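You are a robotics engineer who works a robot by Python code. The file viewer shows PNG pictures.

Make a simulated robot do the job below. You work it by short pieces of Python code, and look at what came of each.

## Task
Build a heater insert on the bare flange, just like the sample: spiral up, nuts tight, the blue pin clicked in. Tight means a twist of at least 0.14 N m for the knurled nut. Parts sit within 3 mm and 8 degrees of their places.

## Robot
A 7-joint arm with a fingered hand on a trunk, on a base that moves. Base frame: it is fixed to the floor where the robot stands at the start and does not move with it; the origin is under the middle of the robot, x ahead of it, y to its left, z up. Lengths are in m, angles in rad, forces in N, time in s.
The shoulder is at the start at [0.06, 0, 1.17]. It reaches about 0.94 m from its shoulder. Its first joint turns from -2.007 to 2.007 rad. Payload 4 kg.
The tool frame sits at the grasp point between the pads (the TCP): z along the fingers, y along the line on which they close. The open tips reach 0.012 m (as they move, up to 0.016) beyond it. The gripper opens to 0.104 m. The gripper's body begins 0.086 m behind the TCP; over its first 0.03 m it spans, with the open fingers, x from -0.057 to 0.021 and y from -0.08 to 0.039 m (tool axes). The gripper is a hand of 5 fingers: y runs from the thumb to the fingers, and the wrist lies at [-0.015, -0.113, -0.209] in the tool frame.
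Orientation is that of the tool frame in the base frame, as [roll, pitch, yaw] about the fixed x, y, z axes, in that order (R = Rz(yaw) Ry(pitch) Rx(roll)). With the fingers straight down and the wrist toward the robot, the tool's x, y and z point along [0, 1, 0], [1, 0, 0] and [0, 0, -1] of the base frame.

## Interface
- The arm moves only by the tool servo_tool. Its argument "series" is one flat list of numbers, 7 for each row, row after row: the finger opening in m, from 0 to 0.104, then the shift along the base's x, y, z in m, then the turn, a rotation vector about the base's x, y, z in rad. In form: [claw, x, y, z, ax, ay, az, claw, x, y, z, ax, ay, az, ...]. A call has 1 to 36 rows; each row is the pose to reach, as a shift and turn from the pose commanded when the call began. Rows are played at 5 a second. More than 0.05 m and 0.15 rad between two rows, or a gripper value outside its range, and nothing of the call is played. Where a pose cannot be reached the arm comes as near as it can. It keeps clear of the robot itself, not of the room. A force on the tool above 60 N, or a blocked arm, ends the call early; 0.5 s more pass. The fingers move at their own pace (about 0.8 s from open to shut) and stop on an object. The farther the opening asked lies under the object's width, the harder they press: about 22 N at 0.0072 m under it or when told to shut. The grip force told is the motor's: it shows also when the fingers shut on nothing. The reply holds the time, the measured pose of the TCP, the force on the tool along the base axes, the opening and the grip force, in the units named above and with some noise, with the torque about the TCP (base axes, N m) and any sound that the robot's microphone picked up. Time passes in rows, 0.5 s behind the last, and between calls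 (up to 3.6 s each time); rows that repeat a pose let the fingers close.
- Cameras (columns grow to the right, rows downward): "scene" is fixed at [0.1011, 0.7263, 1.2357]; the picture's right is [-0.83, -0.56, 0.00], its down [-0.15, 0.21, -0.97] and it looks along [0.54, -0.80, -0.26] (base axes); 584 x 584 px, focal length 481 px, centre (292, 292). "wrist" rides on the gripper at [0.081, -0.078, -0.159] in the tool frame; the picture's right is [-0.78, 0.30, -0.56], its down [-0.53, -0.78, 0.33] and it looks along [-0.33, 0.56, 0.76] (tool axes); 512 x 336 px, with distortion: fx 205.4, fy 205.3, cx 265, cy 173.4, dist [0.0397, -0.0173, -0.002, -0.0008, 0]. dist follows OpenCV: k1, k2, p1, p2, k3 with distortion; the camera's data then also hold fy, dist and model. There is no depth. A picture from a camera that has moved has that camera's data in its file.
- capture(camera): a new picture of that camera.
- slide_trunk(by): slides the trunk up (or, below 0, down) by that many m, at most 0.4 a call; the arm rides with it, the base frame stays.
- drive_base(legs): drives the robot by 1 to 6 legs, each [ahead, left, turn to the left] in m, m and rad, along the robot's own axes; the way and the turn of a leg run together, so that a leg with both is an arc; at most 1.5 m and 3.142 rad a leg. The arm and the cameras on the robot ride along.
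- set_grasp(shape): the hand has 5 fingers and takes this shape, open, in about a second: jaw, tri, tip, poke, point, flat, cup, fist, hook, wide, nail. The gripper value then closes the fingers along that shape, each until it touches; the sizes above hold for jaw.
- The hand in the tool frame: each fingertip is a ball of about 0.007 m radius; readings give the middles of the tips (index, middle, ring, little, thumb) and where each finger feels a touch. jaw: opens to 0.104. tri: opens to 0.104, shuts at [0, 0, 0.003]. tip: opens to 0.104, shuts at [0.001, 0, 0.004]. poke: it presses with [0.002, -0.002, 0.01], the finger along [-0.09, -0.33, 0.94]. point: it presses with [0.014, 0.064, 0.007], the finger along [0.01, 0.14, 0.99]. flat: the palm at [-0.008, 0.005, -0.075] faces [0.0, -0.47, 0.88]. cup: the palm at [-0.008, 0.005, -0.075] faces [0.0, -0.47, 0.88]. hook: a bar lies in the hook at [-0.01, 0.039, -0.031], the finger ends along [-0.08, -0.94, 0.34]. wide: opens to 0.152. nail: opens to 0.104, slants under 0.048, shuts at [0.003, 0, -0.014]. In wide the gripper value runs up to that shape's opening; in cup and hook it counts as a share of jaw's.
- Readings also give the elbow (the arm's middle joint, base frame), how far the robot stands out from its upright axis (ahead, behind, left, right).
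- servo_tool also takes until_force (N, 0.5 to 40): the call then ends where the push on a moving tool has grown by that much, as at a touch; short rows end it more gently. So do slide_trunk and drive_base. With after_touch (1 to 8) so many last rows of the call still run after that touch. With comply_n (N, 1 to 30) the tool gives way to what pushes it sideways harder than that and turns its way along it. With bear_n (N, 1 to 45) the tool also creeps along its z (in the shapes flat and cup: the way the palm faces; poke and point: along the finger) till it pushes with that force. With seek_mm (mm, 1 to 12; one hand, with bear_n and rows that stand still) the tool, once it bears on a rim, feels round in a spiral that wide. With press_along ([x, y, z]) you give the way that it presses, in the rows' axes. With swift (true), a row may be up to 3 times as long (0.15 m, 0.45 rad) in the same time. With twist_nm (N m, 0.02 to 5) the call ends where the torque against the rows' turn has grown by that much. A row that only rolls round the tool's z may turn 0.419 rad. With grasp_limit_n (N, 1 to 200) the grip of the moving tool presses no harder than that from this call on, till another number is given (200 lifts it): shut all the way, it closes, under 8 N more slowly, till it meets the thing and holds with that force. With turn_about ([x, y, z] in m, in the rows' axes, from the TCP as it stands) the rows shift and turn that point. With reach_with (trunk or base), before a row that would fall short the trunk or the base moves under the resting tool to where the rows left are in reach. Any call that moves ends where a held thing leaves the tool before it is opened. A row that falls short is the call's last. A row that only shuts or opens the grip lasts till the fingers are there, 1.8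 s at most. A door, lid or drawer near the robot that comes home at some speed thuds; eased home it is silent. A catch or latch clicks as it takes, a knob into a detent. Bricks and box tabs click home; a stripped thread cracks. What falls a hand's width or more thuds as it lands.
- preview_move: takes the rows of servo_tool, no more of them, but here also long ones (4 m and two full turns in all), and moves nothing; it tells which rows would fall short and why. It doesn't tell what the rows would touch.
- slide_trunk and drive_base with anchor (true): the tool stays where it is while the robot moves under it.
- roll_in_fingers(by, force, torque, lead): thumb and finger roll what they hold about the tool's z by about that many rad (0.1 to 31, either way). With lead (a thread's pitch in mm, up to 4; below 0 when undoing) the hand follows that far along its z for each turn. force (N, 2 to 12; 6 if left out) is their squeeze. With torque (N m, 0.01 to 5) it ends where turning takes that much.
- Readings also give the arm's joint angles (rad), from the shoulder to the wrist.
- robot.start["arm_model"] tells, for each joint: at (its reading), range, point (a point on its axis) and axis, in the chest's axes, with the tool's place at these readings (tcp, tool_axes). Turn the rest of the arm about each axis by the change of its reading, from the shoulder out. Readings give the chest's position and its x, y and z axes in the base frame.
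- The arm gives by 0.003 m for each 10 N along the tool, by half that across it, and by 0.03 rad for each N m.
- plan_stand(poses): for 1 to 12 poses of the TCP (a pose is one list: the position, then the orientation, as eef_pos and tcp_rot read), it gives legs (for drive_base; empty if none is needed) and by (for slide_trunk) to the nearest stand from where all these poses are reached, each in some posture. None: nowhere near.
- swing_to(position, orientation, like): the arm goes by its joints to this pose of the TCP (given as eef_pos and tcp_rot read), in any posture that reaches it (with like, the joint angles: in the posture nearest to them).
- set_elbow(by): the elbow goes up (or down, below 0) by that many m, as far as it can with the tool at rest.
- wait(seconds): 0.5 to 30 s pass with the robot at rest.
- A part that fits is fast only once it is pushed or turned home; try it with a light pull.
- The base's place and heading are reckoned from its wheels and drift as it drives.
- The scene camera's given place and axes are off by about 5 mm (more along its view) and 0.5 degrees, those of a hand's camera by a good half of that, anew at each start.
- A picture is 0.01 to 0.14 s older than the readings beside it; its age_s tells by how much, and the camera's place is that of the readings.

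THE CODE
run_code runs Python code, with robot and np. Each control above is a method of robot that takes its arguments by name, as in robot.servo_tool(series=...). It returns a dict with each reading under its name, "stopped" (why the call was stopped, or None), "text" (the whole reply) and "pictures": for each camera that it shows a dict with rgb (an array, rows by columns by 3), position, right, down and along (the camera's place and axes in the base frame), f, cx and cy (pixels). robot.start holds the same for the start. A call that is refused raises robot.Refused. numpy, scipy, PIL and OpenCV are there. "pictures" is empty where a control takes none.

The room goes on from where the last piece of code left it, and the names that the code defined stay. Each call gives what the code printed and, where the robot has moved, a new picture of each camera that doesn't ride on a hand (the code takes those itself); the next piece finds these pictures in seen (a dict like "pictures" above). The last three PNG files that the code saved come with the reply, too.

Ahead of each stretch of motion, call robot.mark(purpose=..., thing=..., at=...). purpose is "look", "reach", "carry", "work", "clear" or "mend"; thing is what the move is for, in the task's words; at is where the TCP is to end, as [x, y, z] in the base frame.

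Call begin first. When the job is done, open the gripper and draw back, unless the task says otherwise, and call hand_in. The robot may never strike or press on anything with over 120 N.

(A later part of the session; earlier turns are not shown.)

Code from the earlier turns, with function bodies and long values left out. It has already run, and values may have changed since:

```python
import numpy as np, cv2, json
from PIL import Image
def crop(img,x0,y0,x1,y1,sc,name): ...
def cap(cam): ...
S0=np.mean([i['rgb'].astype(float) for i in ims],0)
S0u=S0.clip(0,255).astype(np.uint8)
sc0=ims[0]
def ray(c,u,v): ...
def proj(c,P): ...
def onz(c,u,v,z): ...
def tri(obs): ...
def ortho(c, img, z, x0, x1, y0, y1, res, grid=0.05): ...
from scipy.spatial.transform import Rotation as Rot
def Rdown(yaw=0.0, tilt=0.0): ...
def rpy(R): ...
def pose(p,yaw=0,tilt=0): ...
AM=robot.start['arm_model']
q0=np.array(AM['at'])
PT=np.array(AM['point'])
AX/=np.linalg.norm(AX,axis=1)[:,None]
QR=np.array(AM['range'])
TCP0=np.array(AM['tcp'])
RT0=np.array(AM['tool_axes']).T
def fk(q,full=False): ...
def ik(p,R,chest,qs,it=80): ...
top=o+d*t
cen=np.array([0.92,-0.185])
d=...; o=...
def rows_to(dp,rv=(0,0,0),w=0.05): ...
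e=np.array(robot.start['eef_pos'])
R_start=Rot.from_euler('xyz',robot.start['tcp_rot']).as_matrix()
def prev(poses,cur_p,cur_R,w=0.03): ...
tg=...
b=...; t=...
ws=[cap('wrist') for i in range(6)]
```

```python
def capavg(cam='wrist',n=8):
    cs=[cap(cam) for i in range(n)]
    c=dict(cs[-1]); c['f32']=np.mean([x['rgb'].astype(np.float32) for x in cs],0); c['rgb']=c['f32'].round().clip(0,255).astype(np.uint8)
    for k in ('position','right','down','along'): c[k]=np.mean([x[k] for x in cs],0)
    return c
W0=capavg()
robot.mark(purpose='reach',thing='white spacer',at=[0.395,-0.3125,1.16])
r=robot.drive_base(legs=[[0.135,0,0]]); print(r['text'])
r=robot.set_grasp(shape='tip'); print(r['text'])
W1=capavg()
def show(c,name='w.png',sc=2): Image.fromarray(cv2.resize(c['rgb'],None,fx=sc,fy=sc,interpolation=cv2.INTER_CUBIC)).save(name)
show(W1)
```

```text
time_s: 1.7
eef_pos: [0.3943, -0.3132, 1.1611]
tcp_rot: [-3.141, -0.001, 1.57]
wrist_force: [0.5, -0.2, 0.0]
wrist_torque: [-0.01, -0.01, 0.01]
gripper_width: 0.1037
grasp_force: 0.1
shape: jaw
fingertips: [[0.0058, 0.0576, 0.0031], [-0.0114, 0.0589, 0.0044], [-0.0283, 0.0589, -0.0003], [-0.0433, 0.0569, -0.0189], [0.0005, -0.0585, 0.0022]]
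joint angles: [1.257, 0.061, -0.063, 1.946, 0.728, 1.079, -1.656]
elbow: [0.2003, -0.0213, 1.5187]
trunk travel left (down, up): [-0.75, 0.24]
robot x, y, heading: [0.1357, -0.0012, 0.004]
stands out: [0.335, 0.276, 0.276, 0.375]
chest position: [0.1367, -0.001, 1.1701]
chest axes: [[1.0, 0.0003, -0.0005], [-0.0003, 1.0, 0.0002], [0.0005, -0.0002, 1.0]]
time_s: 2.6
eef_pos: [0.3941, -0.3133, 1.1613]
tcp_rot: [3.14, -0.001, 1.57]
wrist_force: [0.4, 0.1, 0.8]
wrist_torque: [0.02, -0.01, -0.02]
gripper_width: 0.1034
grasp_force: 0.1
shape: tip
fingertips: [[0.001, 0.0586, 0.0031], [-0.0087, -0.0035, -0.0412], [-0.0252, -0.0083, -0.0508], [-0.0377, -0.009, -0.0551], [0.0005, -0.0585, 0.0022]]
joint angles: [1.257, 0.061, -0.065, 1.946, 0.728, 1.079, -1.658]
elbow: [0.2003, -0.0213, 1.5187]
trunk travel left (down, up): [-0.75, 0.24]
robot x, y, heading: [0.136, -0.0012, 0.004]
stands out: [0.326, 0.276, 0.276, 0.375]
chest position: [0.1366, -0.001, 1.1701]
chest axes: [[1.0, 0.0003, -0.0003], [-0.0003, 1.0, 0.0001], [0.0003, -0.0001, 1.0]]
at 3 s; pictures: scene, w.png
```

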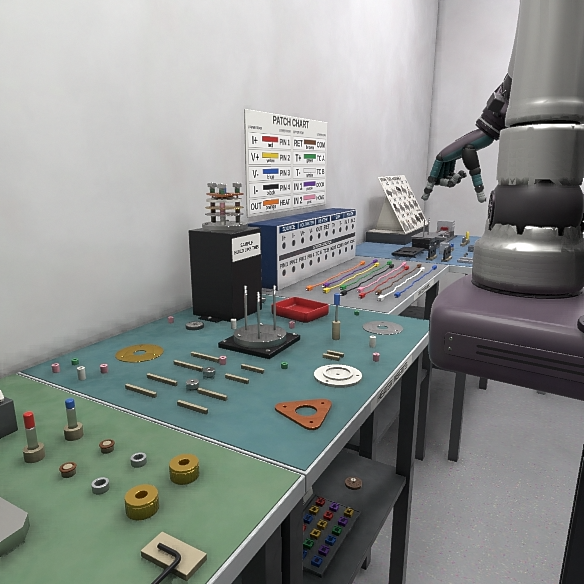

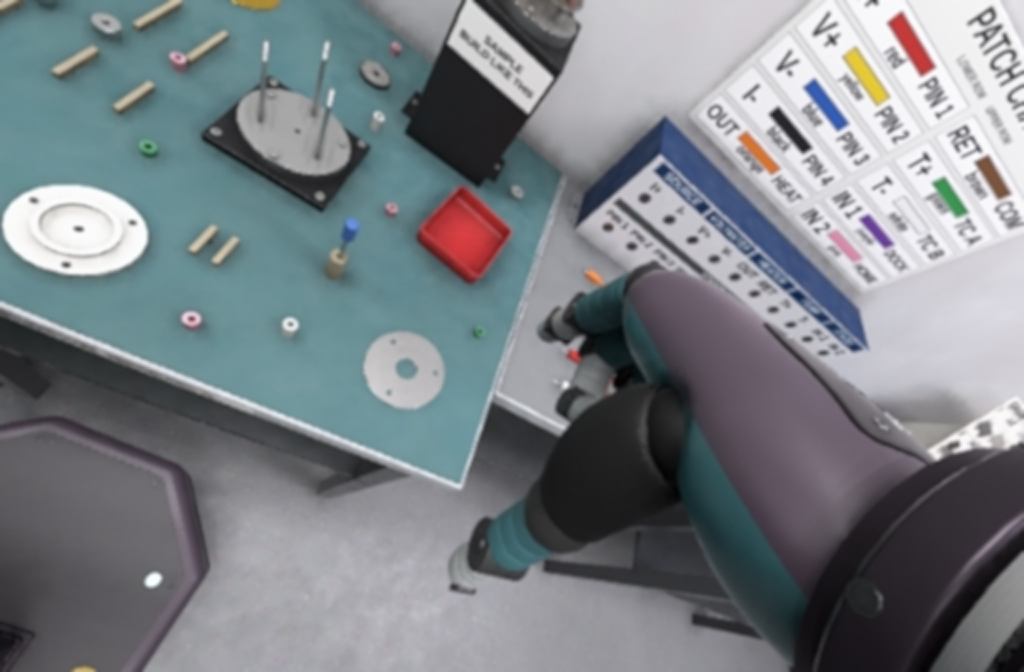

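```python
import time
from scipy.spatial.transform import Slerp
ST={}
LOG=[]
def upd(r):
    ST['r']=r; ST['p']=np.array(r['eef_pos']); ST['R']=Rot.from_euler('xyz',r['tcp_rot']).as_matrix()
    LOG.append({k:v for k,v in r.items() if k!='pictures'})
    return r
upd(r); ST['w']=0.104
def brief(r=None):
    r=r or ST['r']; R=Rot.from_euler('xyz',r['tcp_rot']).as_matrix()
    yaw=np.arctan2(R[1,1],R[0,1])
    extra=[l for l in r['text'].split('\n') if l.split(':')[0] not in ('time_s','eef_pos','tcp_rot','wrist_force','wrist_torque','gripper_width','grasp_force','shape','fingertips','joint angles','elbow','trunk travel left (down, up)','robot x, y, heading','stands out','chest position','chest axes')]
    print('t',r['time_s'],'p',r['eef_pos'],'yaw %.3f'%yaw,'z',R[:,2],'F',r['wrist_force'],'T',r['wrist_torque'],'w',r['gripper_width'],'g',r['grasp_force'],'stop',r['stopped'],extra)
def mkpath(wps,v=0.04,wv=0.12,blend=2,ease=True):
    """wps: list of (p,R,w[,speed per row]); returns absolute rows, corners rounded and ends eased"""
    P=[ST['p'].copy()];Rs=[ST['R'].copy()];Ws=[ST['w']];T=[0.]
    for wp in wps:
        p=np.array(wp[0],float);R=Rs[-1] if wp[1] is None else wp[1];w=Ws[-1] if wp[2] is None else wp[2]
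        vv=wp[3] if len(wp)>3 else v
        a=np.linalg.norm(Rot.from_matrix(R@Rs[-1].T).as_rotvec())
        T.append(T[-1]+max(np.linalg.norm(p-P[-1])/vv,a/wv,0.3));P.append(p);Rs.append(R);Ws.append(w)
    T=np.array(T);P=np.array(P);sl=Slerp(T,Rot.from_matrix(np.array(Rs)))
    n=int(np.ceil(T[-1]+blend-1e-6)); n=max(n,1); dur=T[-1]+blend
    out=[]
    for k in range(1,n+1):
        ts=np.clip(k*dur/n-np.linspace(0,blend,9),0,T[-1])
        p=np.array([np.interp(ts,T,P[:,j]).mean() for j in range(3)])
        R=sl(ts).mean().as_matrix(); w=float(np.interp(ts,T,Ws).mean())
        out.append((p,R,w))
    return out
def series(rows):
    s=[]
    for p,R,w in rows: s+=[float(np.clip(w,0,0.104)),*map(float,p-ST['p']),*map(float,Rot.from_matrix(R@ST['R'].T).as_rotvec())]
    return s
def play(rows,check=True,**kw):
    s=series(rows)
    if check:
        t=robot.preview_move(series=s)['text']
        if not t.startswith('every row'): raise RuntimeError(t)
    r=robot.servo_tool(series=s,**kw); upd(r); ST['w']=rows[-1][2]; brief(r); return r
def go(wps,v=0.04,wv=0.12,blend=1.5,check=True,**kw): return play(mkpath(wps,v,wv,blend),check,**kw)
VIEWS={'W0':W0,'W1':W1}
def look(name,n=8,sv=True):
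    c=capavg('wrist',n); c['tp']=ST['p'].copy(); c['tR']=ST['R'].copy(); c['tips']=ST['r']['fingertips']; VIEWS[name]=c
    if sv: show(c,'w.png')
    return c
robot.mark(purpose='reach',thing='white spacer',at=[0.499,-0.170,0.868])
go([((0.499,-0.170,0.985),Rdown(0),0.034)])
print(ST['r']['text'])
c=look('W2')
```

```text
t 5.5 p [0.4997, -0.1702, 0.9848] yaw -0.001 z [-0.0006  0.001  -1.    ] F [-0.2, 0.0, 0.4] T [0.0, -0.02, 0.01] w 0.0301 g 0.1 stop None ["joints allow a turn about the tool's z of: [0.175, -3.665]"]
time_s: 5.5
eef_pos: [0.4997, -0.1702, 0.9848]
tcp_rot: [-3.141, -0.001, 1.57]
wrist_force: [-0.2, 0.0, 0.4]
wrist_torque: [0.0, -0.02, 0.01]
gripper_width: 0.0301
grasp_force: 0.1
shape: tip
fingertips: [[0.0001, 0.0237, 0.0037], [-0.0095, -0.0031, -0.0478], [-0.0251, -0.0069, -0.0548], [-0.0358, -0.0082, -0.0618], [-0.0008, -0.0236, 0.0032]]
joint angles: [1.002, 0.304, 0.25, 2.363, 1.569, 0.365, -2.26]
elbow: [0.2507, -0.0907, 1.5044]
joints allow a turn about the tool's z of: [0.175, -3.665]
trunk travel left (down, up): [-0.75, 0.24]
robot x, y, heading: [0.1359, -0.0012, 0.004]
stands out: [0.412, 0.276, 0.276, 0.276]
chest position: [0.137, -0.0008, 1.1701]
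chest axes: [[1.0, 0.0003, -0.0006], [-0.0003, 1.0, 0.0], [0.0006, 0.0, 1.0]]
at 6 s; pictures: scene, w.png
```

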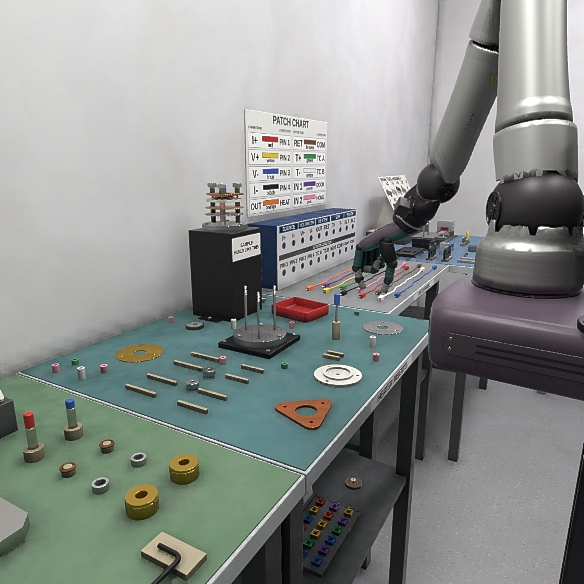

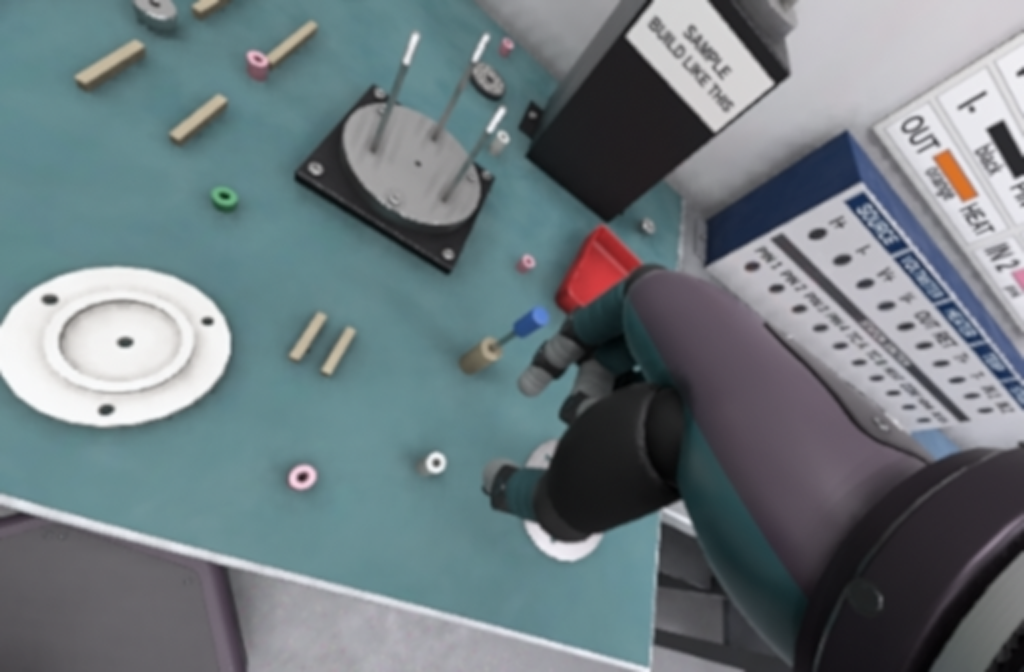

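```python
from scipy.optimize import least_squares
from scipy.ndimage import gaussian_filter
CAL={'wrist':np.zeros(6),'scene':np.zeros(6)}
def cc(c,x=None):
    """camera with the mount correction applied"""
    if x is None: x=CAL['wrist' if c.get('dist') is not None else 'scene']
    Rc=np.stack([c['right'],c['down'],c['along']],1); U,_,Vt=np.linalg.svd(Rc); Rc=U@Vt
    d=dict(c); d['position']=np.array(c['position'])+Rc@x[:3]; Rn=Rc@Rot.from_rotvec(x[3:6]).as_matrix()
    d['right'],d['down'],d['along']=Rn.T
    return d
def rays(c,U,V):
    x=(U-c['cx'])/c['f'];y=(V-c['cy'])/c.get('fy',c['f'])
    if c.get('dist') is not None:
        k1,k2,p1,p2,k3=c['dist'];xd,yd=x.copy(),y.copy()
        for i in range(12):
            r2=x*x+y*y;k=1+k1*r2+k2*r2*r2+k3*r2**3
            x,y=(xd-2*p1*x*y-p2*(r2+2*x*x))/k,(yd-p1*(r2+2*y*y)-2*p2*x*y)/k
    return x[...,None]*c['right']+y[...,None]*c['down']+c['along']
def zoom(c,P,half=16,sc=12,pts=None):
    uv=proj(c,P)[0]; u0=int(round(uv[0]))-half; v0=int(round(uv[1]))-half
    im=cv2.copyMakeBorder(c['rgb'],200,200,200,200,cv2.BORDER_CONSTANT)
    if not(-190<u0<c['rgb'].shape[1] and -190<v0<c['rgb'].shape[0]): return np.zeros(((2*half+1)*sc,(2*half+1)*sc,3),np.uint8)
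    o=cv2.resize(im[v0+200:v0+201+2*half,u0+200:u0+201+2*half],None,fx=sc,fy=sc,interpolation=cv2.INTER_CUBIC)
    if pts is not None:
        for q in proj(c,pts): cv2.circle(o,(int((q[0]-u0+.5)*sc),int((q[1]-v0+.5)*sc)),1,(255,0,0),-1)
    return o
def tile(ims,n,name):
    h=max(i.shape[0] for i in ims);w=max(i.shape[1] for i in ims);m=(len(ims)+n-1)//n
    o=np.zeros((m*(h+2),n*(w+2),3),np.uint8)
    for k,i in enumerate(ims): o[(k//n)*(h+2):(k//n)*(h+2)+i.shape[0],(k%n)*(w+2):(k%n)*(w+2)+i.shape[1]]=i
    Image.fromarray(o).save(name)
W2=VIEWS['W2']
sc0=dict(sc0); sc0['rgb']=S0u; sc0['f32']=S0.astype(np.float32); VIEWS['S0']=sc0
tile([zoom(W2,p,14,12) for p in [(0.499,-0.170,0.865),(0.46,-0.105,.86),(0.59,0.028,.86),(0.707,0.08,.86),(0.905,-0.045,.86),(0.693,0.135,.86)]],3,'a.png')
tile([zoom(W2,(0.71,-0.04,0.91),60,8)],1,'b.png')
tile([zoom(W2,(0,0,0)+W2['tp'],45,10,pts=W2['tp']+np.array(W2['tips'])@W2['tR'].T)],1,'c.png')
```

```text
at 6 s; pictures: a.png, b.png, c.png
```

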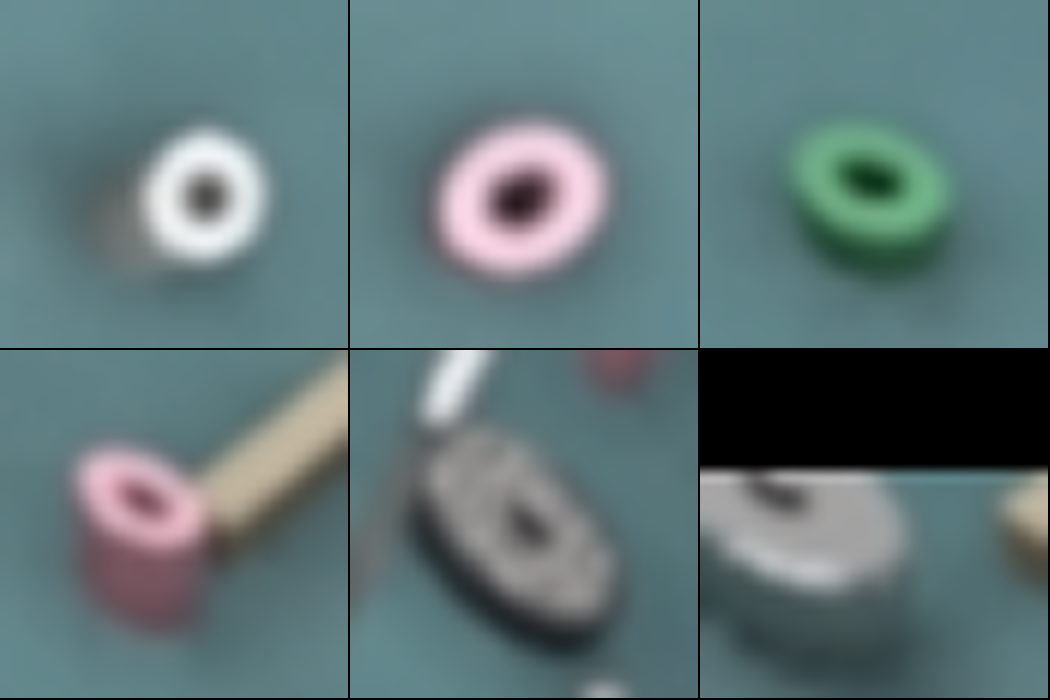

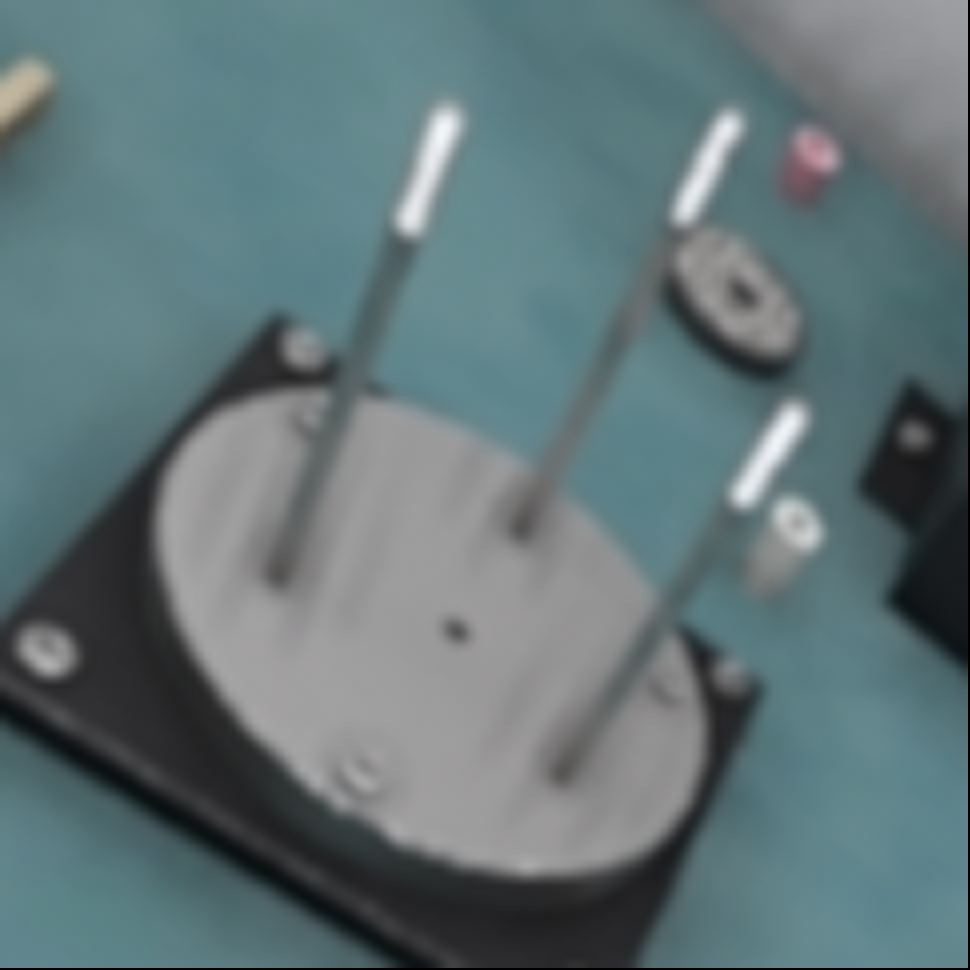

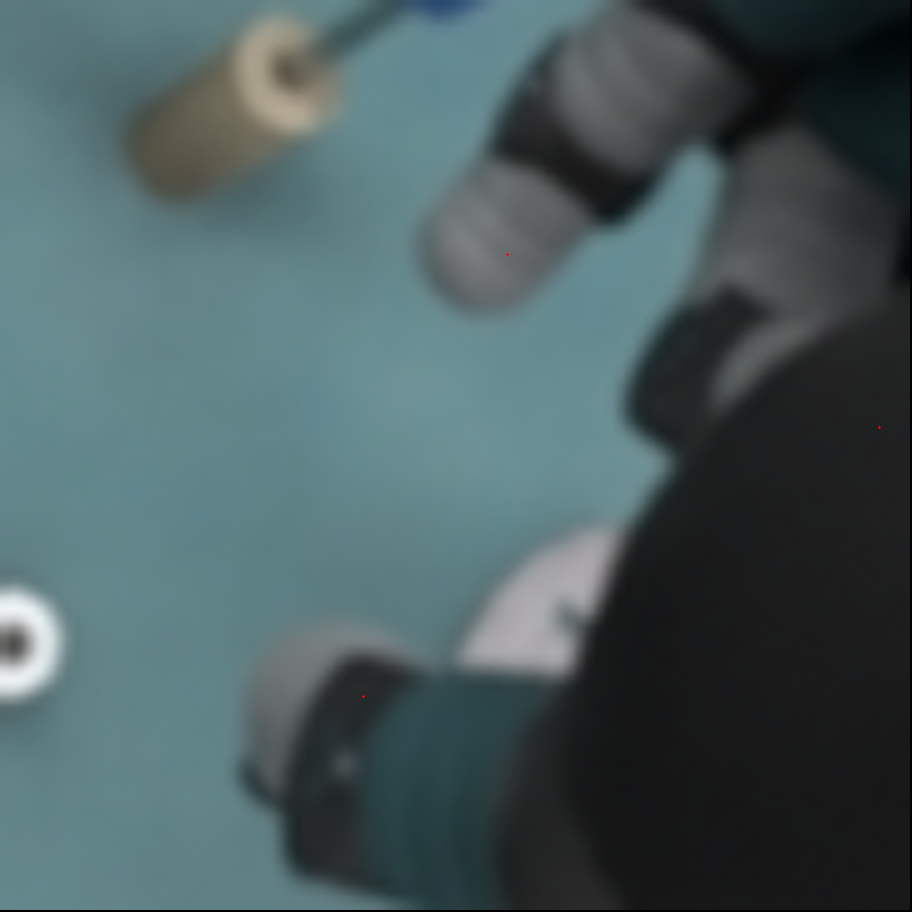

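```python
def cov(rho,r,ss):
    gy,gx=np.gradient(rho); g=np.sqrt(gx*gx+gy*gy)+1e-9
    return np.clip(0.5-(rho-r)/g,0,1)
def basis_cyl(o,D,top,r,h,rh,ss,axis=None):
    """layers of an upright tube: top ring, hole, side with shading"""
    if axis is not None:
        Ra=Rot.align_vectors([[0,0,1]],[axis])[0].as_matrix(); D=D@Ra.T; o=Ra@(o-top)+top
    A=o[:2]+D[...,:2]*((top[2]-o[2])/D[...,2])[...,None]-top[:2]
    ra=np.linalg.norm(A,axis=-1); T=cov(ra,r,ss); L=[]
    H=cov(ra,rh,ss) if rh>0 else 0*T
    L.append(T-H)
    if rh>0: L.append(H)
    S=T
    if h>0:
        B=o[:2]+D[...,:2]*((top[2]-h-o[2])/D[...,2])[...,None]-top[:2]
        E=B-A; t=np.clip(-(A*E).sum(-1)/((E*E).sum(-1)+1e-12),0,1); M=A+t[...,None]*E
        S=np.maximum(cov(np.linalg.norm(M,axis=-1),r,ss),T); sd=S-T
        En=E/(np.linalg.norm(E,axis=-1)[...,None]+1e-12); lat=np.clip((A[...,0]*En[...,1]-A[...,1]*En[...,0])/r,-1,1)
        L+=[sd,sd*lat]
    return L,S
def fitcyl(c,top,r,h,rh,free='xy',pad=3,sig=None,ss=3,mask=None,dbg=False,iters=2,axis=None,bgq=False):
    top=np.array(top,float); img=c['f32']; Hh,Ww=img.shape[:2]
    if sig is None: sig=SIG['wrist' if c.get('dist') is not None else 'scene']
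    par=dict(x=top[0],y=top[1],z=top[2],r=r,h=h,H=rh,s=sig)
    for it in range(iters):
        t=np.array([par['x'],par['y'],par['z']]); a=np.linspace(0,2*np.pi,24)
        ring=np.stack([np.cos(a)*par['r'],np.sin(a)*par['r'],0*a],1)+t
        uv=proj(c,np.vstack([ring,ring-[0,0,par['h']]]))
        u0,v0=np.floor(uv.min(0)-pad-3).astype(int);u1,v1=np.ceil(uv.max(0)+pad+3).astype(int)
        if u0+3+pad<0 or v0+3+pad<0 or u1-3-pad>=Ww or v1-3-pad>=Hh: return None
        us=(np.arange((u1-u0+1)*ss)+.5)/ss-.5+u0;vs=(np.arange((v1-v0+1)*ss)+.5)/ss-.5+v0
        U,V=np.meshgrid(us,vs);D=rays(c,U,V);o=np.array(c['position'])
        Ui,Vi=np.meshgrid(np.arange(u0,u1+1),np.arange(v0,v1+1))
        ok=(Ui>=0)&(Vi>=0)&(Ui<Ww)&(Vi<Hh);I=img[np.clip(Vi,0,Hh-1),np.clip(Ui,0,Ww-1)]
        hull=cv2.convexHull(((uv-[u0,v0])*16).astype(np.int32));m=np.zeros(Ui.shape,np.uint8);cv2.fillConvexPoly(m,hull,1,shift=4)
        m=cv2.dilate(m,cv2.getStructuringElement(cv2.MORPH_ELLIPSE,(2*pad+1,2*pad+1)))>0;m&=ok
        if mask is not None: m&=mask[np.clip(Vi,0,Hh-1),np.clip(Ui,0,Ww-1)]
        if m.sum()<15: return None
        xn=(Ui-Ui.mean())/10;yn=(Vi-Vi.mean())/10
        def model(pp,full=False):
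            L,S=basis_cyl(o,D,np.array([pp['x'],pp['y'],pp['z']]),pp['r'],pp['h'],pp['H'],ss,axis)
            f=lambda z: cv2.GaussianBlur(z,(0,0),abs(pp['s'])*ss)[ss//2::ss,ss//2::ss]
            Bg=1-f(S);Bs=[f(l) for l in L]+[Bg,Bg*xn,Bg*yn]
            A=np.stack([b[m] for b in Bs],1);co=np.linalg.solve(A.T@A+1e-4*np.eye(A.shape[1]),A.T@I[m])
            if full: return np.stack(Bs,-1)@co,co
            return (A@co-I[m]).ravel()
        sc_={'s':0.3}
        x0=np.array([par[k] for k in free]);xs=np.array([sc_.get(k,1e-3) for k in free])
        def F(dx):
            pp=dict(par);pp.update(zip(free,x0+(dx-10)*xs));return model(pp)
        s=least_squares(F,np.zeros(len(free))+10,diff_step=0.004,loss='soft_l1',f_scale=8,max_nfev=25)
        par.update(zip(free,x0+(s.x-10)*xs))
    par['top']=np.array([par['x'],par['y'],par['z']]);par['uv']=proj(c,par['top'])[0];par['rms']=float(np.sqrt(np.mean(s.fun**2)))
    M,co=model(par,True);par['co']=co
    vis=np.hstack([I*np.where(m,1,0.5)[...,None],np.where(m[...,None],M,0)]).clip(0,255).astype(np.uint8)
    k=max(1,int(170/max(I.shape[:2])));par['vis']=cv2.resize(vis,None,fx=k,fy=k,interpolation=cv2.INTER_NEAREST)
    return par
SIG={'wrist':0.9,'scene':0.45}
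vis=[]
for nm,(u,v,z,h) in dict(whC=(435,463,.873,.022),pinkF=(303,477,.866,.015),green1=(225,197,.861,.009),pinkD=(258,59,.866,.015)).items():
    f=fitcyl(W2,onz(W2,u/2-.25,v/2-.25,z),0.0065,h,0.0025,free='xyrhHs')
    print(nm,f['top'],[round(f[k],4) for k in 'rhHs'],f['rms']);vis.append(f['vis'])
tile(vis,2,'a.png')
```

```text
whC [ 0.4961 -0.1729  0.873 ] [np.float64(0.0068), np.float64(0.027), np.float64(0.0028), np.float64(0.8893)] 6.320797244148455
pinkF [ 0.4568 -0.1061  0.866 ] [np.float64(0.0067), np.float64(0.0121), np.float64(0.0028), np.float64(0.8246)] 5.687506808243064
green1 [0.5889 0.0278 0.861 ] [np.float64(0.0069), np.float64(0.0089), np.float64(0.0027), np.float64(0.7917)] 3.8371360190483776
pinkD [0.7006 0.0796 0.866 ] [np.float64(0.0068), np.float64(0.0133), np.float64(0.0027), np.float64(0.9145)] 14.399700309841036
at 6 s; pictures: a.png
```

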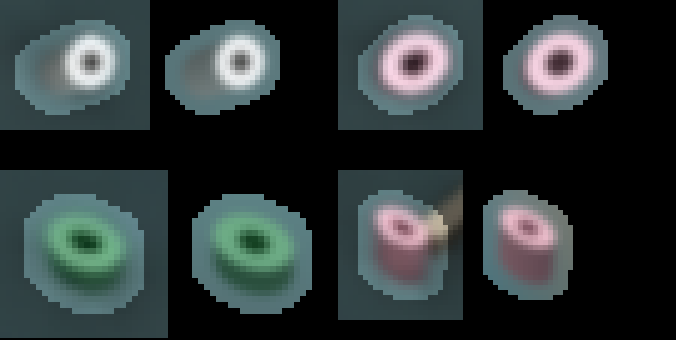

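```python
# features: name -> [top xyz, r, h, rh]
FE={}
def hp(u,v): return (u/2-.25,v/2-.25)
man={ # coarse picks on the doubled pictures
 'whC':dict(S0=(745,675),W0=(360,239),W1=(291,324),W2=(435,463)),
 'pinkF':dict(S0=(752,708),W0=(284,228),W1=(191,319),W2=(303,477)),
 'green1':dict(S0=(569,728),W0=(241,87),W1=(149,147),W2=(225,197)),
 'green2':dict(S0=(713,624),W0=(510,265),W1=(480,332)),
 'pinkD':dict(S0=(446,715),W0=(259,14),W1=(178,58),W2=(258,59)),
 'pinkE':dict(S0=(584,645),W0=(436,153),W1=(392,207),W2=(528,261)),
 'pinkC':dict(S0=(342,635),W0=(433,16),W1=(397,46),W2=(509,43)),
 'whB':dict(S0=(467,640),W0=(422,74),W1=(380,116),W2=(503,137)),
 'wc':dict(S0=(676,748),W0=(194,148),W1=(79,229),W2=(125,342)),
 'wh1':dict(S0=(654,762),W0=(160,121),W1=(34,200),W2=(50,299)),
 'wh2':dict(S0=(715,751),W0=(187,175),W1=(66,265),W2=(107,410)),
 'wh3':dict(W0=(231,149),W1=(133,222),W2=(208,321)),
 'fc':dict(W0=(357,81),W1=(297,131),W2=(418,163)),
 'heater':dict(S0=(389,648),W0=(416,38),W1=(376,73),W2=(488,79)),
 'steel':dict(S0=(765,653),W0=(451,289),W1=(405,370)),
 'pin':dict(S0=(674,589),W0=(413,151),W1=(353,224),W2=(540,315)),
 'scr1':dict(S0=(536,701),W0=(294,78),W1=(217,132),W2=(316,169)),
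 'scr2':dict(S0=(589,668),W0=(377,139),W1=(319,196),W2=(448,255)),
}
OBS={(k,vn):(np.array(hp(*uv)),0.7) for k,d in man.items() for vn,uv in d.items()}
PTS={k:tri([(VIEWS[vn],*hp(*uv)) for vn,uv in d.items()])[0] for k,d in man.items()}
VC={}  # small per-view pose corrections (reading noise, odometry)
def vcam(vn,cal=None,vc=None):
    c=VIEWS[vn]; k='wrist' if c.get('dist') is not None else 'scene'
    d=cc(c,(cal or CAL)[k]); x=(VC if vc is None else vc).get(vn)
    if x is not None:
        Rv=Rot.from_rotvec(x[3:]).as_matrix(); ctr=c.get('tp',d['position'])
        d['position']=ctr+Rv@(d['position']-ctr)+x[:3]
        for a in ('right','down','along'): d[a]=Rv@d[a]
    return d
EXTRA=[]
def BA(verbose=True):
    names=sorted({k for k,vn in OBS if sum(1 for kk,_ in OBS if kk==k)>=2}); vns=sorted({vn for k,vn in OBS if k in names and not vn.startswith('S')})
    x0=np.r_[CAL['wrist'],CAL['scene'],np.concatenate([VC.get(v,np.zeros(6)) for v in vns]),np.concatenate([PTS[k] for k in names])]
    byv={}
    for (k,vn),(uv,s) in OBS.items():
        if k in names: byv.setdefault(vn,[]).append((names.index(k),uv,s,k))
    def unpack(x): return {'wrist':x[:6],'scene':x[6:12]},{v:x[12+6*i:18+6*i] for i,v in enumerate(vns)},x[12+6*len(vns):].reshape(-1,3)
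    def F(x):
        cal,vc,P=unpack(x);res=[]
        for vn,l in byv.items():
            c=vcam(vn,cal,vc);res.append(((proj(c,P[[a[0] for a in l]])-np.array([a[1] for a in l]))/np.array([a[2] for a in l])[:,None]).ravel())
        res.append(cal['wrist']/np.r_[[.003]*3,[.006]*3]);res.append(cal['scene']/np.r_[.005,.005,.01,[.009]*3])
        for v in vns: res.append(vc[v]/(np.r_[.002,.002,.0003,.0006,.0006,.004] if v=='W0' else np.r_[[.0002]*3,[.0006]*3]))
        for g in EXTRA: res.append(np.atleast_1d(g(cal,dict(zip(names,P)))))
        return np.concatenate(res)
    s=least_squares(F,x0,x_scale=1e-3,loss='soft_l1',f_scale=1.5,max_nfev=40)
    cal,vc,P=unpack(s.x);CAL.update(cal);VC.update(vc);PTS.update(zip(names,P))
    C=np.sqrt(np.diag(np.linalg.inv(s.jac.T@s.jac)))
    print('wrist',CAL['wrist']*1e3,'+-',C[:6]*1e3);print('scene',CAL['scene']*1e3)
    for vn,l in byv.items():
        e=proj(vcam(vn),P[[a[0] for a in l]])-np.array([a[1] for a in l]); n=np.linalg.norm(e,axis=1)
        if verbose: print(vn,len(l),'med %.2f'%np.median(n),[(a[3],round(float(x),2)) for a,x in zip(l,n) if x>3*a[2]],(VC.get(vn,np.zeros(6))*1e3).round(1))
    return names
BA()
for k in PTS: print(k,PTS[k])
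```

```text
wrist [ 0.0347 -0.3726  0.8532  2.8496 -3.6845  1.6168] +- [2.8857 2.8185 2.9673 3.6019 2.8679 3.292 ]
scene [ 1.6746 -0.9419 -7.9396 -1.3731  3.3845  1.7988]
S0 16 med 0.16 [] [0. 0. 0. 0. 0. 0.]
W0 18 med 0.37 [] [ 0.4 -2.3  0.  -0.1 -0.1  0.5]
W1 18 med 0.26 [] [-0.   0.1  0.   0.2  0.   0.2]
W2 16 med 0.26 [] [ 0.  -0.  -0.  -0.   0.1 -0.2]
whC [ 0.496  -0.1706  0.8751]
pinkF [ 0.4573 -0.1051  0.868 ]
green1 [0.5882 0.0275 0.863 ]
green2 [ 0.6242 -0.3521  0.8623]
pinkD [0.699  0.0794 0.8686]
pinkE [ 0.7068 -0.1731  0.8688]
pinkC [ 0.9754 -0.0381  0.8696]
whB [ 0.8189 -0.0915  0.8766]
wc [0.4828 0.0056 0.8607]
wh1 [0.4855 0.0416 0.8607]
wh2 [ 0.4507 -0.0104  0.8601]
wh3 [ 0.5146 -0.0126  0.8554]
fc [ 0.7043 -0.0472  0.8817]
heater [ 0.901  -0.0447  0.8634]
steel [ 0.5241 -0.2923  0.8587]
pin [ 0.583  -0.1672  0.9581]
scr1 [0.6461 0.0027 0.8694]
scr2 [ 0.6537 -0.1068  0.8695]
at 6 s; pictures: none, as the robot has not moved
```

```python
SH={}
for k in ('whC','whB','whA'): SH[k]=(0.0069,0.022,0.0027)
for k in ('pinkA','pinkB','pinkC','pinkD','pinkE','pinkF'): SH[k]=(0.0069,0.014,0.0027)
for k in ('green1','green2','greenA'): SH[k]=(0.0069,0.009,0.0027)
for k in ('wc','wh1','wh2','wh3','fc'): SH[k]=(0.0026,0,0)
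SH['heater']=(0.021,0.006,0.004);SH['steel']=(0.048,0,0.0125);SH['pin']=(0.0055,0.018,0);SH['scr1']=SH['scr2']=(0.005,0.002,0.002)
def measure(vn,names,sigma=0.15,maxd=2.5,mask=None):
    c=vcam(vn);vis=[]
    for k in names:
        r_,h_,rh_=SH[k]
        if (PTS[k]-c['position'])@c['along']<0.05: continue
        uv0=proj(c,PTS[k])[0]
        if not(3<uv0[0]<c['rgb'].shape[1]-3 and 3<uv0[1]<c['rgb'].shape[0]-3): continue
        if mask is not None and not mask[int(uv0[1]),int(uv0[0])]: continue
        try: f=fitcyl(c,PTS[k],r_,h_,rh_,pad=2 if h_==0 and rh_==0 else 3,mask=mask)
        except Exception as ex: f=None
        if f is None: continue
        d=np.linalg.norm(f['uv']-uv0)
        if d<maxd: OBS[(k,vn)]=(f['uv'],sigma)
        v=f['vis'].copy();cv2.putText(v,'%s %s %.1f %.0f'%(vn,k,d,f['rms']),(2,12),0,0.45,(255,255,0),1);vis.append(v)
    return vis
old=dict(OBS);OBS={}
vis=[]
for vn in ('S0','W0','W1','W2'):
    vis+=measure(vn,[k for k in man if vn in man[k]],0.25 if vn=='S0' else 0.15)
tile([cv2.resize(v,None,fx=.6,fy=.6,interpolation=cv2.INTER_AREA) for v in vis],7,'a.png')
BA()
for k in PTS: print(k,PTS[k])
```

```text
wrist [-0.5564 -1.1553  0.7644  0.0916 -5.104   3.9453] +- [2.8281 2.8953 2.8766 2.8118 2.1912 2.8306]
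scene [ 4.4263 -1.3794 -1.3987 -3.0946  1.2015  3.2638]
S0 16 med 0.10 [] [0. 0. 0. 0. 0. 0.]
W0 18 med 0.08 [] [ 0.6 -2.1 -0.   0.1 -0.3  0.8]
W1 18 med 0.06 [('scr2', 0.54)] [-0.   0.1  0.   0.  -0.1  0.7]
W2 16 med 0.08 [] [ 0.  -0.  -0.  -0.   0.4 -0.7]
whC [ 0.4956 -0.1692  0.8762]
pinkF [ 0.4572 -0.1035  0.8687]
green1 [0.5875 0.0283 0.8651]
green2 [ 0.626  -0.3513  0.8601]
pinkD [0.6984 0.0794 0.8695]
pinkE [ 0.7059 -0.1721  0.8687]
pinkC [ 0.9735 -0.0376  0.8695]
whB [ 0.8175 -0.0907  0.8766]
wc [0.4828 0.0068 0.861 ]
wh1 [0.4852 0.0425 0.8614]
wh2 [ 0.4506 -0.009   0.8609]
wh3 [ 0.5127 -0.0131  0.8608]
fc [ 0.7046 -0.0465  0.8803]
heater [ 0.8997 -0.0447  0.8627]
steel [ 0.5255 -0.292   0.8561]
pin [ 0.5826 -0.1665  0.9562]
scr1 [0.6446 0.0035 0.8706]
scr2 [ 0.6536 -0.1057  0.8694]
at 6 s; pictures: a.png
```

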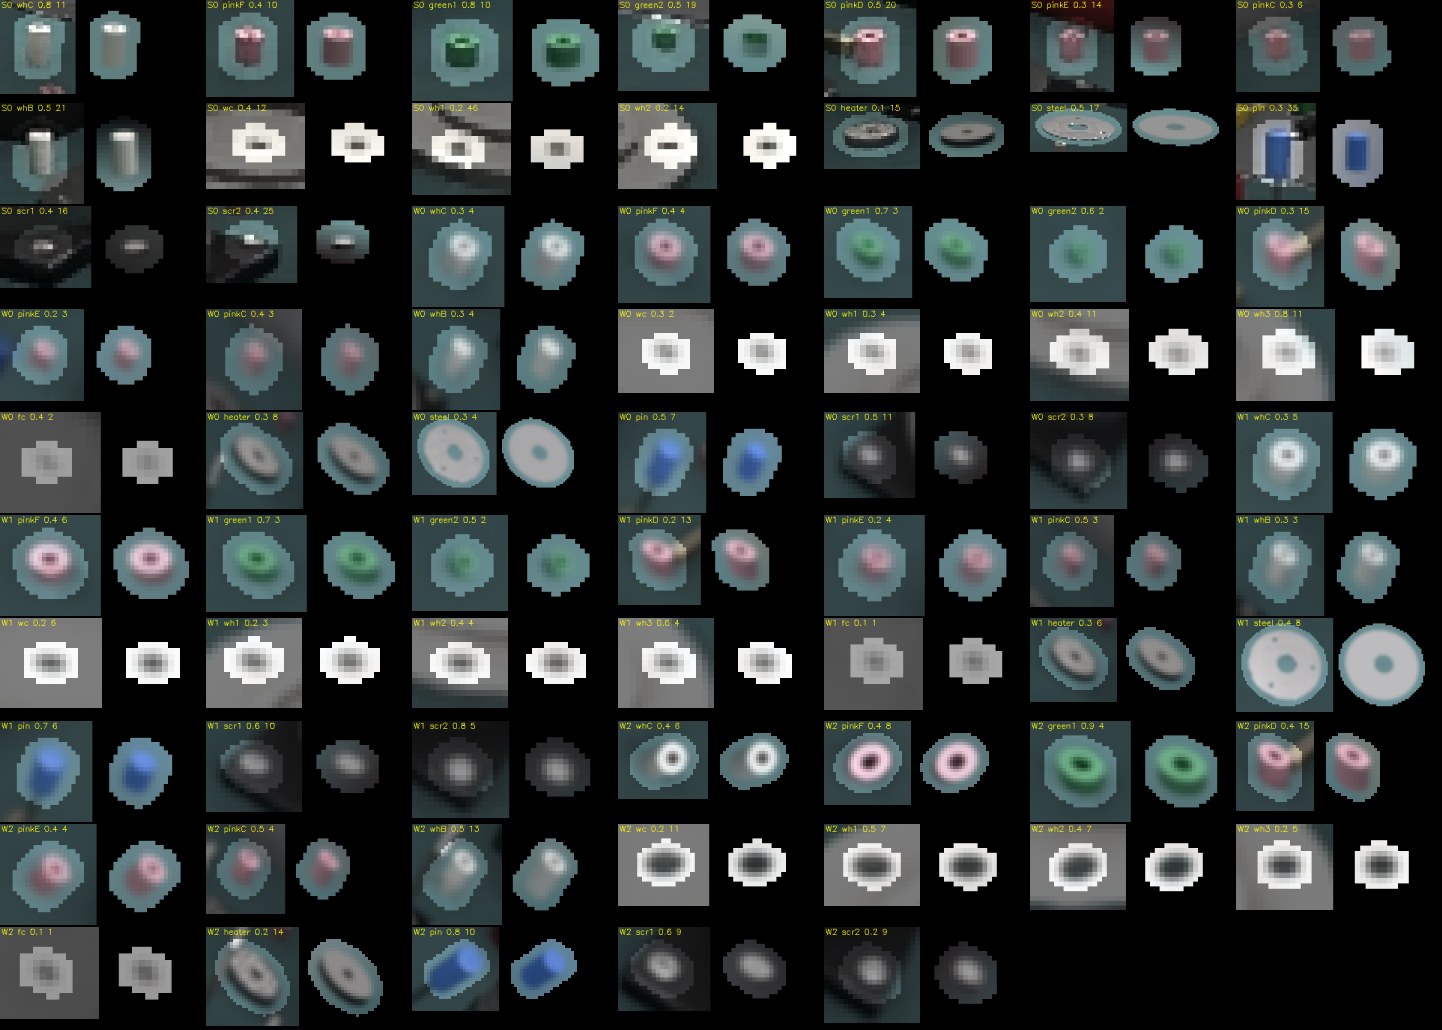

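```python
go([((0.4956,-0.1692,0.900),Rdown(0.75),0.034)])
c=look('W3')
print(ST['r']['fingertips'],ST['r']['joint angles'])
```

```text
t 7.5 p [0.495, -0.1695, 0.9011] yaw 0.749 z [-0.0034 -0.0045 -1.    ] F [0.2, 0.3, 1.1] T [0.01, 0.02, 0.01] w 0.0307 g 0.1 stop None ["joints allow a turn about the tool's z of: [1.047, -2.967]"]
[[0.0001, 0.0237, 0.0037], [-0.0095, -0.0031, -0.0478], [-0.0251, -0.0069, -0.0548], [-0.0358, -0.0082, -0.0618], [-0.0015, -0.0247, 0.0035]] [0.991, 0.696, 0.164, 2.103, 1.012, 0.644, -2.529]
at 8 s; pictures: scene, w.png
```

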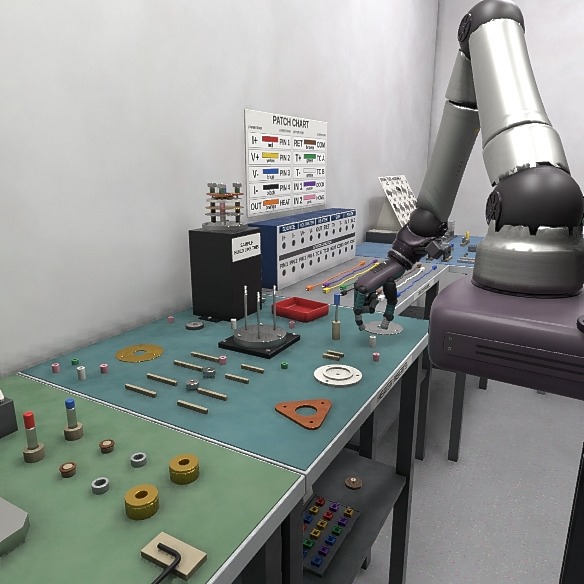

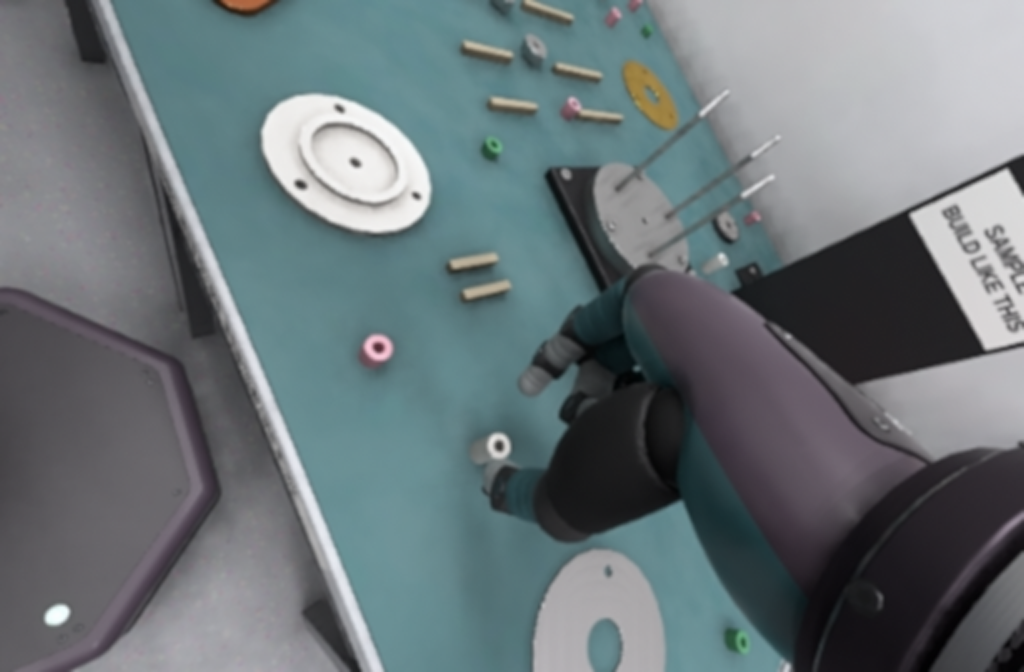

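```python
def camR(c):
    Rc=np.stack([c['right'],c['down'],c['along']],1);U,_,Vt=np.linalg.svd(Rc);return U@Vt
for vn in ('W2','W3'):
    c=VIEWS[vn]; print(c['tR'].T@(c['position']-c['tp']), Rot.from_matrix(c['tR'].T@camR(c)).as_rotvec())
c=robot.start['pictures']['wrist']; print(R_start.T@(c['position']-e),Rot.from_matrix(R_start.T@camR(c)).as_rotvec())
l=LOG[0]; Rl=Rot.from_euler('xyz',l['tcp_rot']).as_matrix(); print(Rl.T@(W1['position']-np.array(l['eef_pos'])),Rot.from_matrix(Rl.T@camR(W1)).as_rotvec())
from PIL import ImageDraw
def handmask(c):
    m=np.ones(c['rgb'].shape[:2],np.uint8)
    poly=np.array([(512,385),(535,345),(572,305),(620,278),(640,258),(720,278),(800,335),(920,450),(1024,440),(1024,672),(785,672),(735,620),(680,510),(580,548),(530,528),(480,510),(478,466),(500,455),(540,455),(555,410),(515,400)])/2
    cv2.fillPoly(m,[poly.astype(np.int32)],0); return m>0
HM=handmask(W2)
vis=measure('W3',['whC','pinkF','green1','green2','pinkD','pinkC','whB','wc','wh1','wh2','wh3','fc','heater','scr1'],maxd=4,mask=HM)
BA()
vis=measure('W3',['whC','pinkF','green1','green2','pinkD','pinkC','whB','wc','wh1','wh2','wh3','fc','heater','scr1'],maxd=4,mask=HM)
BA()
tile([cv2.resize(v,None,fx=.6,fy=.6,interpolation=cv2.INTER_AREA) for v in vis],5,'a.png')
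for k in PTS: print(k,PTS[k])
c=vcam('W3');tile([zoom(c,c['tp'],45,10,pts=c['tp']+np.array(c['tips'])@c['tR'].T)],1,'c.png')
```

```text
[ 0.082  -0.0793 -0.161 ] [-0.6733  0.6728  2.5035]
[ 0.0806 -0.0775 -0.1598] [-0.6679  0.6716  2.5073]
[ 0.0811 -0.0787 -0.1616] [-0.6738  0.6677  2.5067]
[ 0.0802 -0.0776 -0.1601] [-0.673   0.6688  2.5063]
wrist [-0.0776 -2.9621  4.2058 -5.1131 -9.0896  8.8861] +- [1.9514 1.3594 2.8603 2.3456 1.6634 2.1719]
scene [ 0.9171 -6.4066  5.4464 -9.8267  3.9027  5.0154]
S0 16 med 0.16 [] [0. 0. 0. 0. 0. 0.]
W0 18 med 0.08 [] [ 1.  -1.6  0.1  0.3 -0.6  1.3]
W1 18 med 0.11 [('scr2', 0.57)] [ 0.   0.  -0.  -0.1 -0.1  1.2]
W2 16 med 0.15 [] [-0.  -0.   0.1  0.2  0.3 -0.2]
W3 11 med 0.46 [('green1', 1.77), ('pinkD', 1.89), ('pinkC', 2.72), ('whB', 0.46), ('wh3', 3.01), ('scr1', 2.61)] [-0.   0.  -0.1 -0.4  0.1 -0.7]
wrist [  0.7133  -2.2096   5.1427  -3.5132 -10.7054  10.3339] +- [2.0303 1.387  3.0021 2.3075 1.6852 2.1363]
scene [ 0.2544 -6.4364  7.0716 -9.7079  4.8255  7.9219]
S0 16 med 0.17 [] [0. 0. 0. 0. 0. 0.]
W0 18 med 0.11 [] [ 0.7 -1.6 -0.   0.1 -0.5  0.1]
W1 18 med 0.10 [('scr2', 0.59)] [ 0.  -0.  -0.1 -0.6  0.1  0.2]
W2 16 med 0.10 [('fc', 0.64)] [-0.   0.   0.2  0.3 -0.1 -1.4]
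W3 11 med 0.42 [('green1', 1.37), ('pinkD', 2.1), ('wh3', 2.86), ('heater', 2.56), ('scr1', 2.52)] [-0.   0.  -0.1 -0.2  0.6  0.5]
whC [ 0.4978 -0.1694  0.8737]
pinkF [ 0.4597 -0.1034  0.8672]
green1 [0.5899 0.0268 0.8652]
green2 [ 0.6272 -0.3521  0.8558]
pinkD [0.7006 0.0772 0.8693]
pinkE [ 0.7075 -0.1735  0.8659]
pinkC [ 0.9742 -0.041   0.8675]
whB [ 0.8188 -0.0927  0.8743]
wc [0.4857 0.0064 0.8602]
wh1 [0.4884 0.042  0.8608]
wh2 [ 0.4535 -0.0091  0.8598]
wh3 [ 0.5166 -0.0129  0.8573]
fc [ 0.7097 -0.0469  0.8751]
heater [ 0.901  -0.0478  0.8606]
steel [ 0.5271 -0.2921  0.8525]
pin [ 0.5849 -0.1677  0.9535]
scr1 [0.6473 0.0022 0.8687]
scr2 [ 0.6555 -0.1069  0.8673]
at 8 s; pictures: a.png, c.png
```

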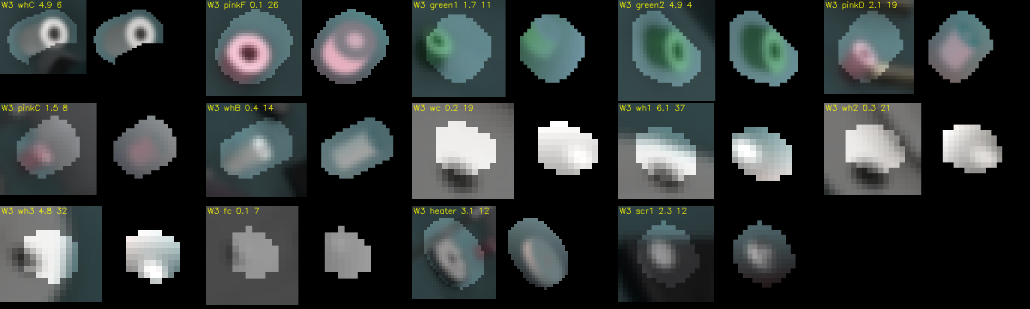

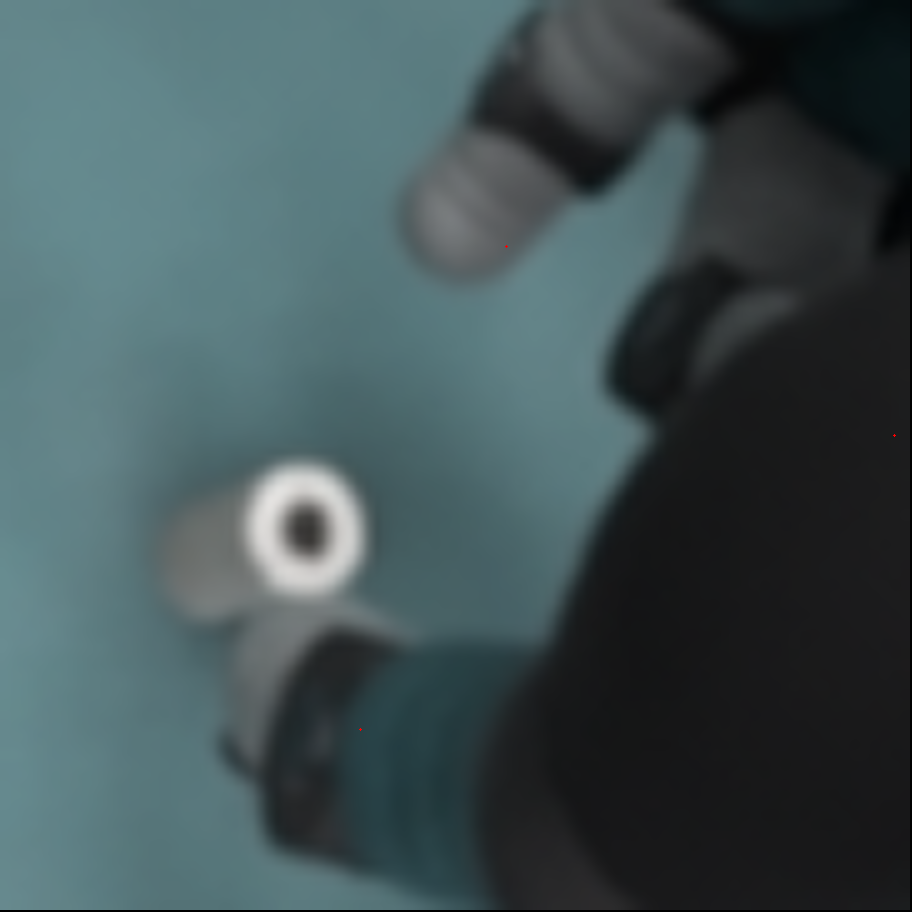

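```python
W3=VIEWS['W3']
c=look('W3b',sv=False)
for k in ('position','right','down','along','age_s'): print(k,W3[k],c[k])
g=lambda c: cv2.cvtColor(c['f32'],cv2.COLOR_RGB2GRAY)
for (x0,y0,x1,y1) in [(120,40,220,120),(260,40,380,130),(170,160,210,190)]:
    print(cv2.phaseCorrelate(g(W3)[y0:y1,x0:x1],g(c)[y0:y1,x0:x1]))
cs=[robot.capture(camera='wrist') for i in range(3)]
print([(x['text'],x['taken']) if isinstance(x['taken'],(int,float,str,bool)) else x['text'] for x in cs])
Image.fromarray(cv2.resize((128+3*(c['f32']-W3['f32'])).clip(0,255).astype(np.uint8),None,fx=2,fy=2)).save('a.png')
```

```text
position [ 0.3839 -0.1625  1.0613] [ 0.3839 -0.1625  1.0613]
right [ 0.7498 -0.364   0.5525] [ 0.7498 -0.364   0.5525]
down [-0.2054 -0.9219 -0.3285] [-0.2054 -0.9219 -0.3285]
along [ 0.6289  0.1328 -0.766 ] [ 0.6289  0.1328 -0.766 ]
age_s 0.086 0.086
((-0.03393192789073396, 0.005404912726412192), 0.9439214316606521)
((0.0013397647030544135, -0.0025174204917988163), 1.01282886756791)
((0.009448603416803536, -0.001423358636275296), 0.8900962114334107)
[('taken', ''), ('taken', ''), ('taken', '')]
at 8 s; pictures: a.png
```

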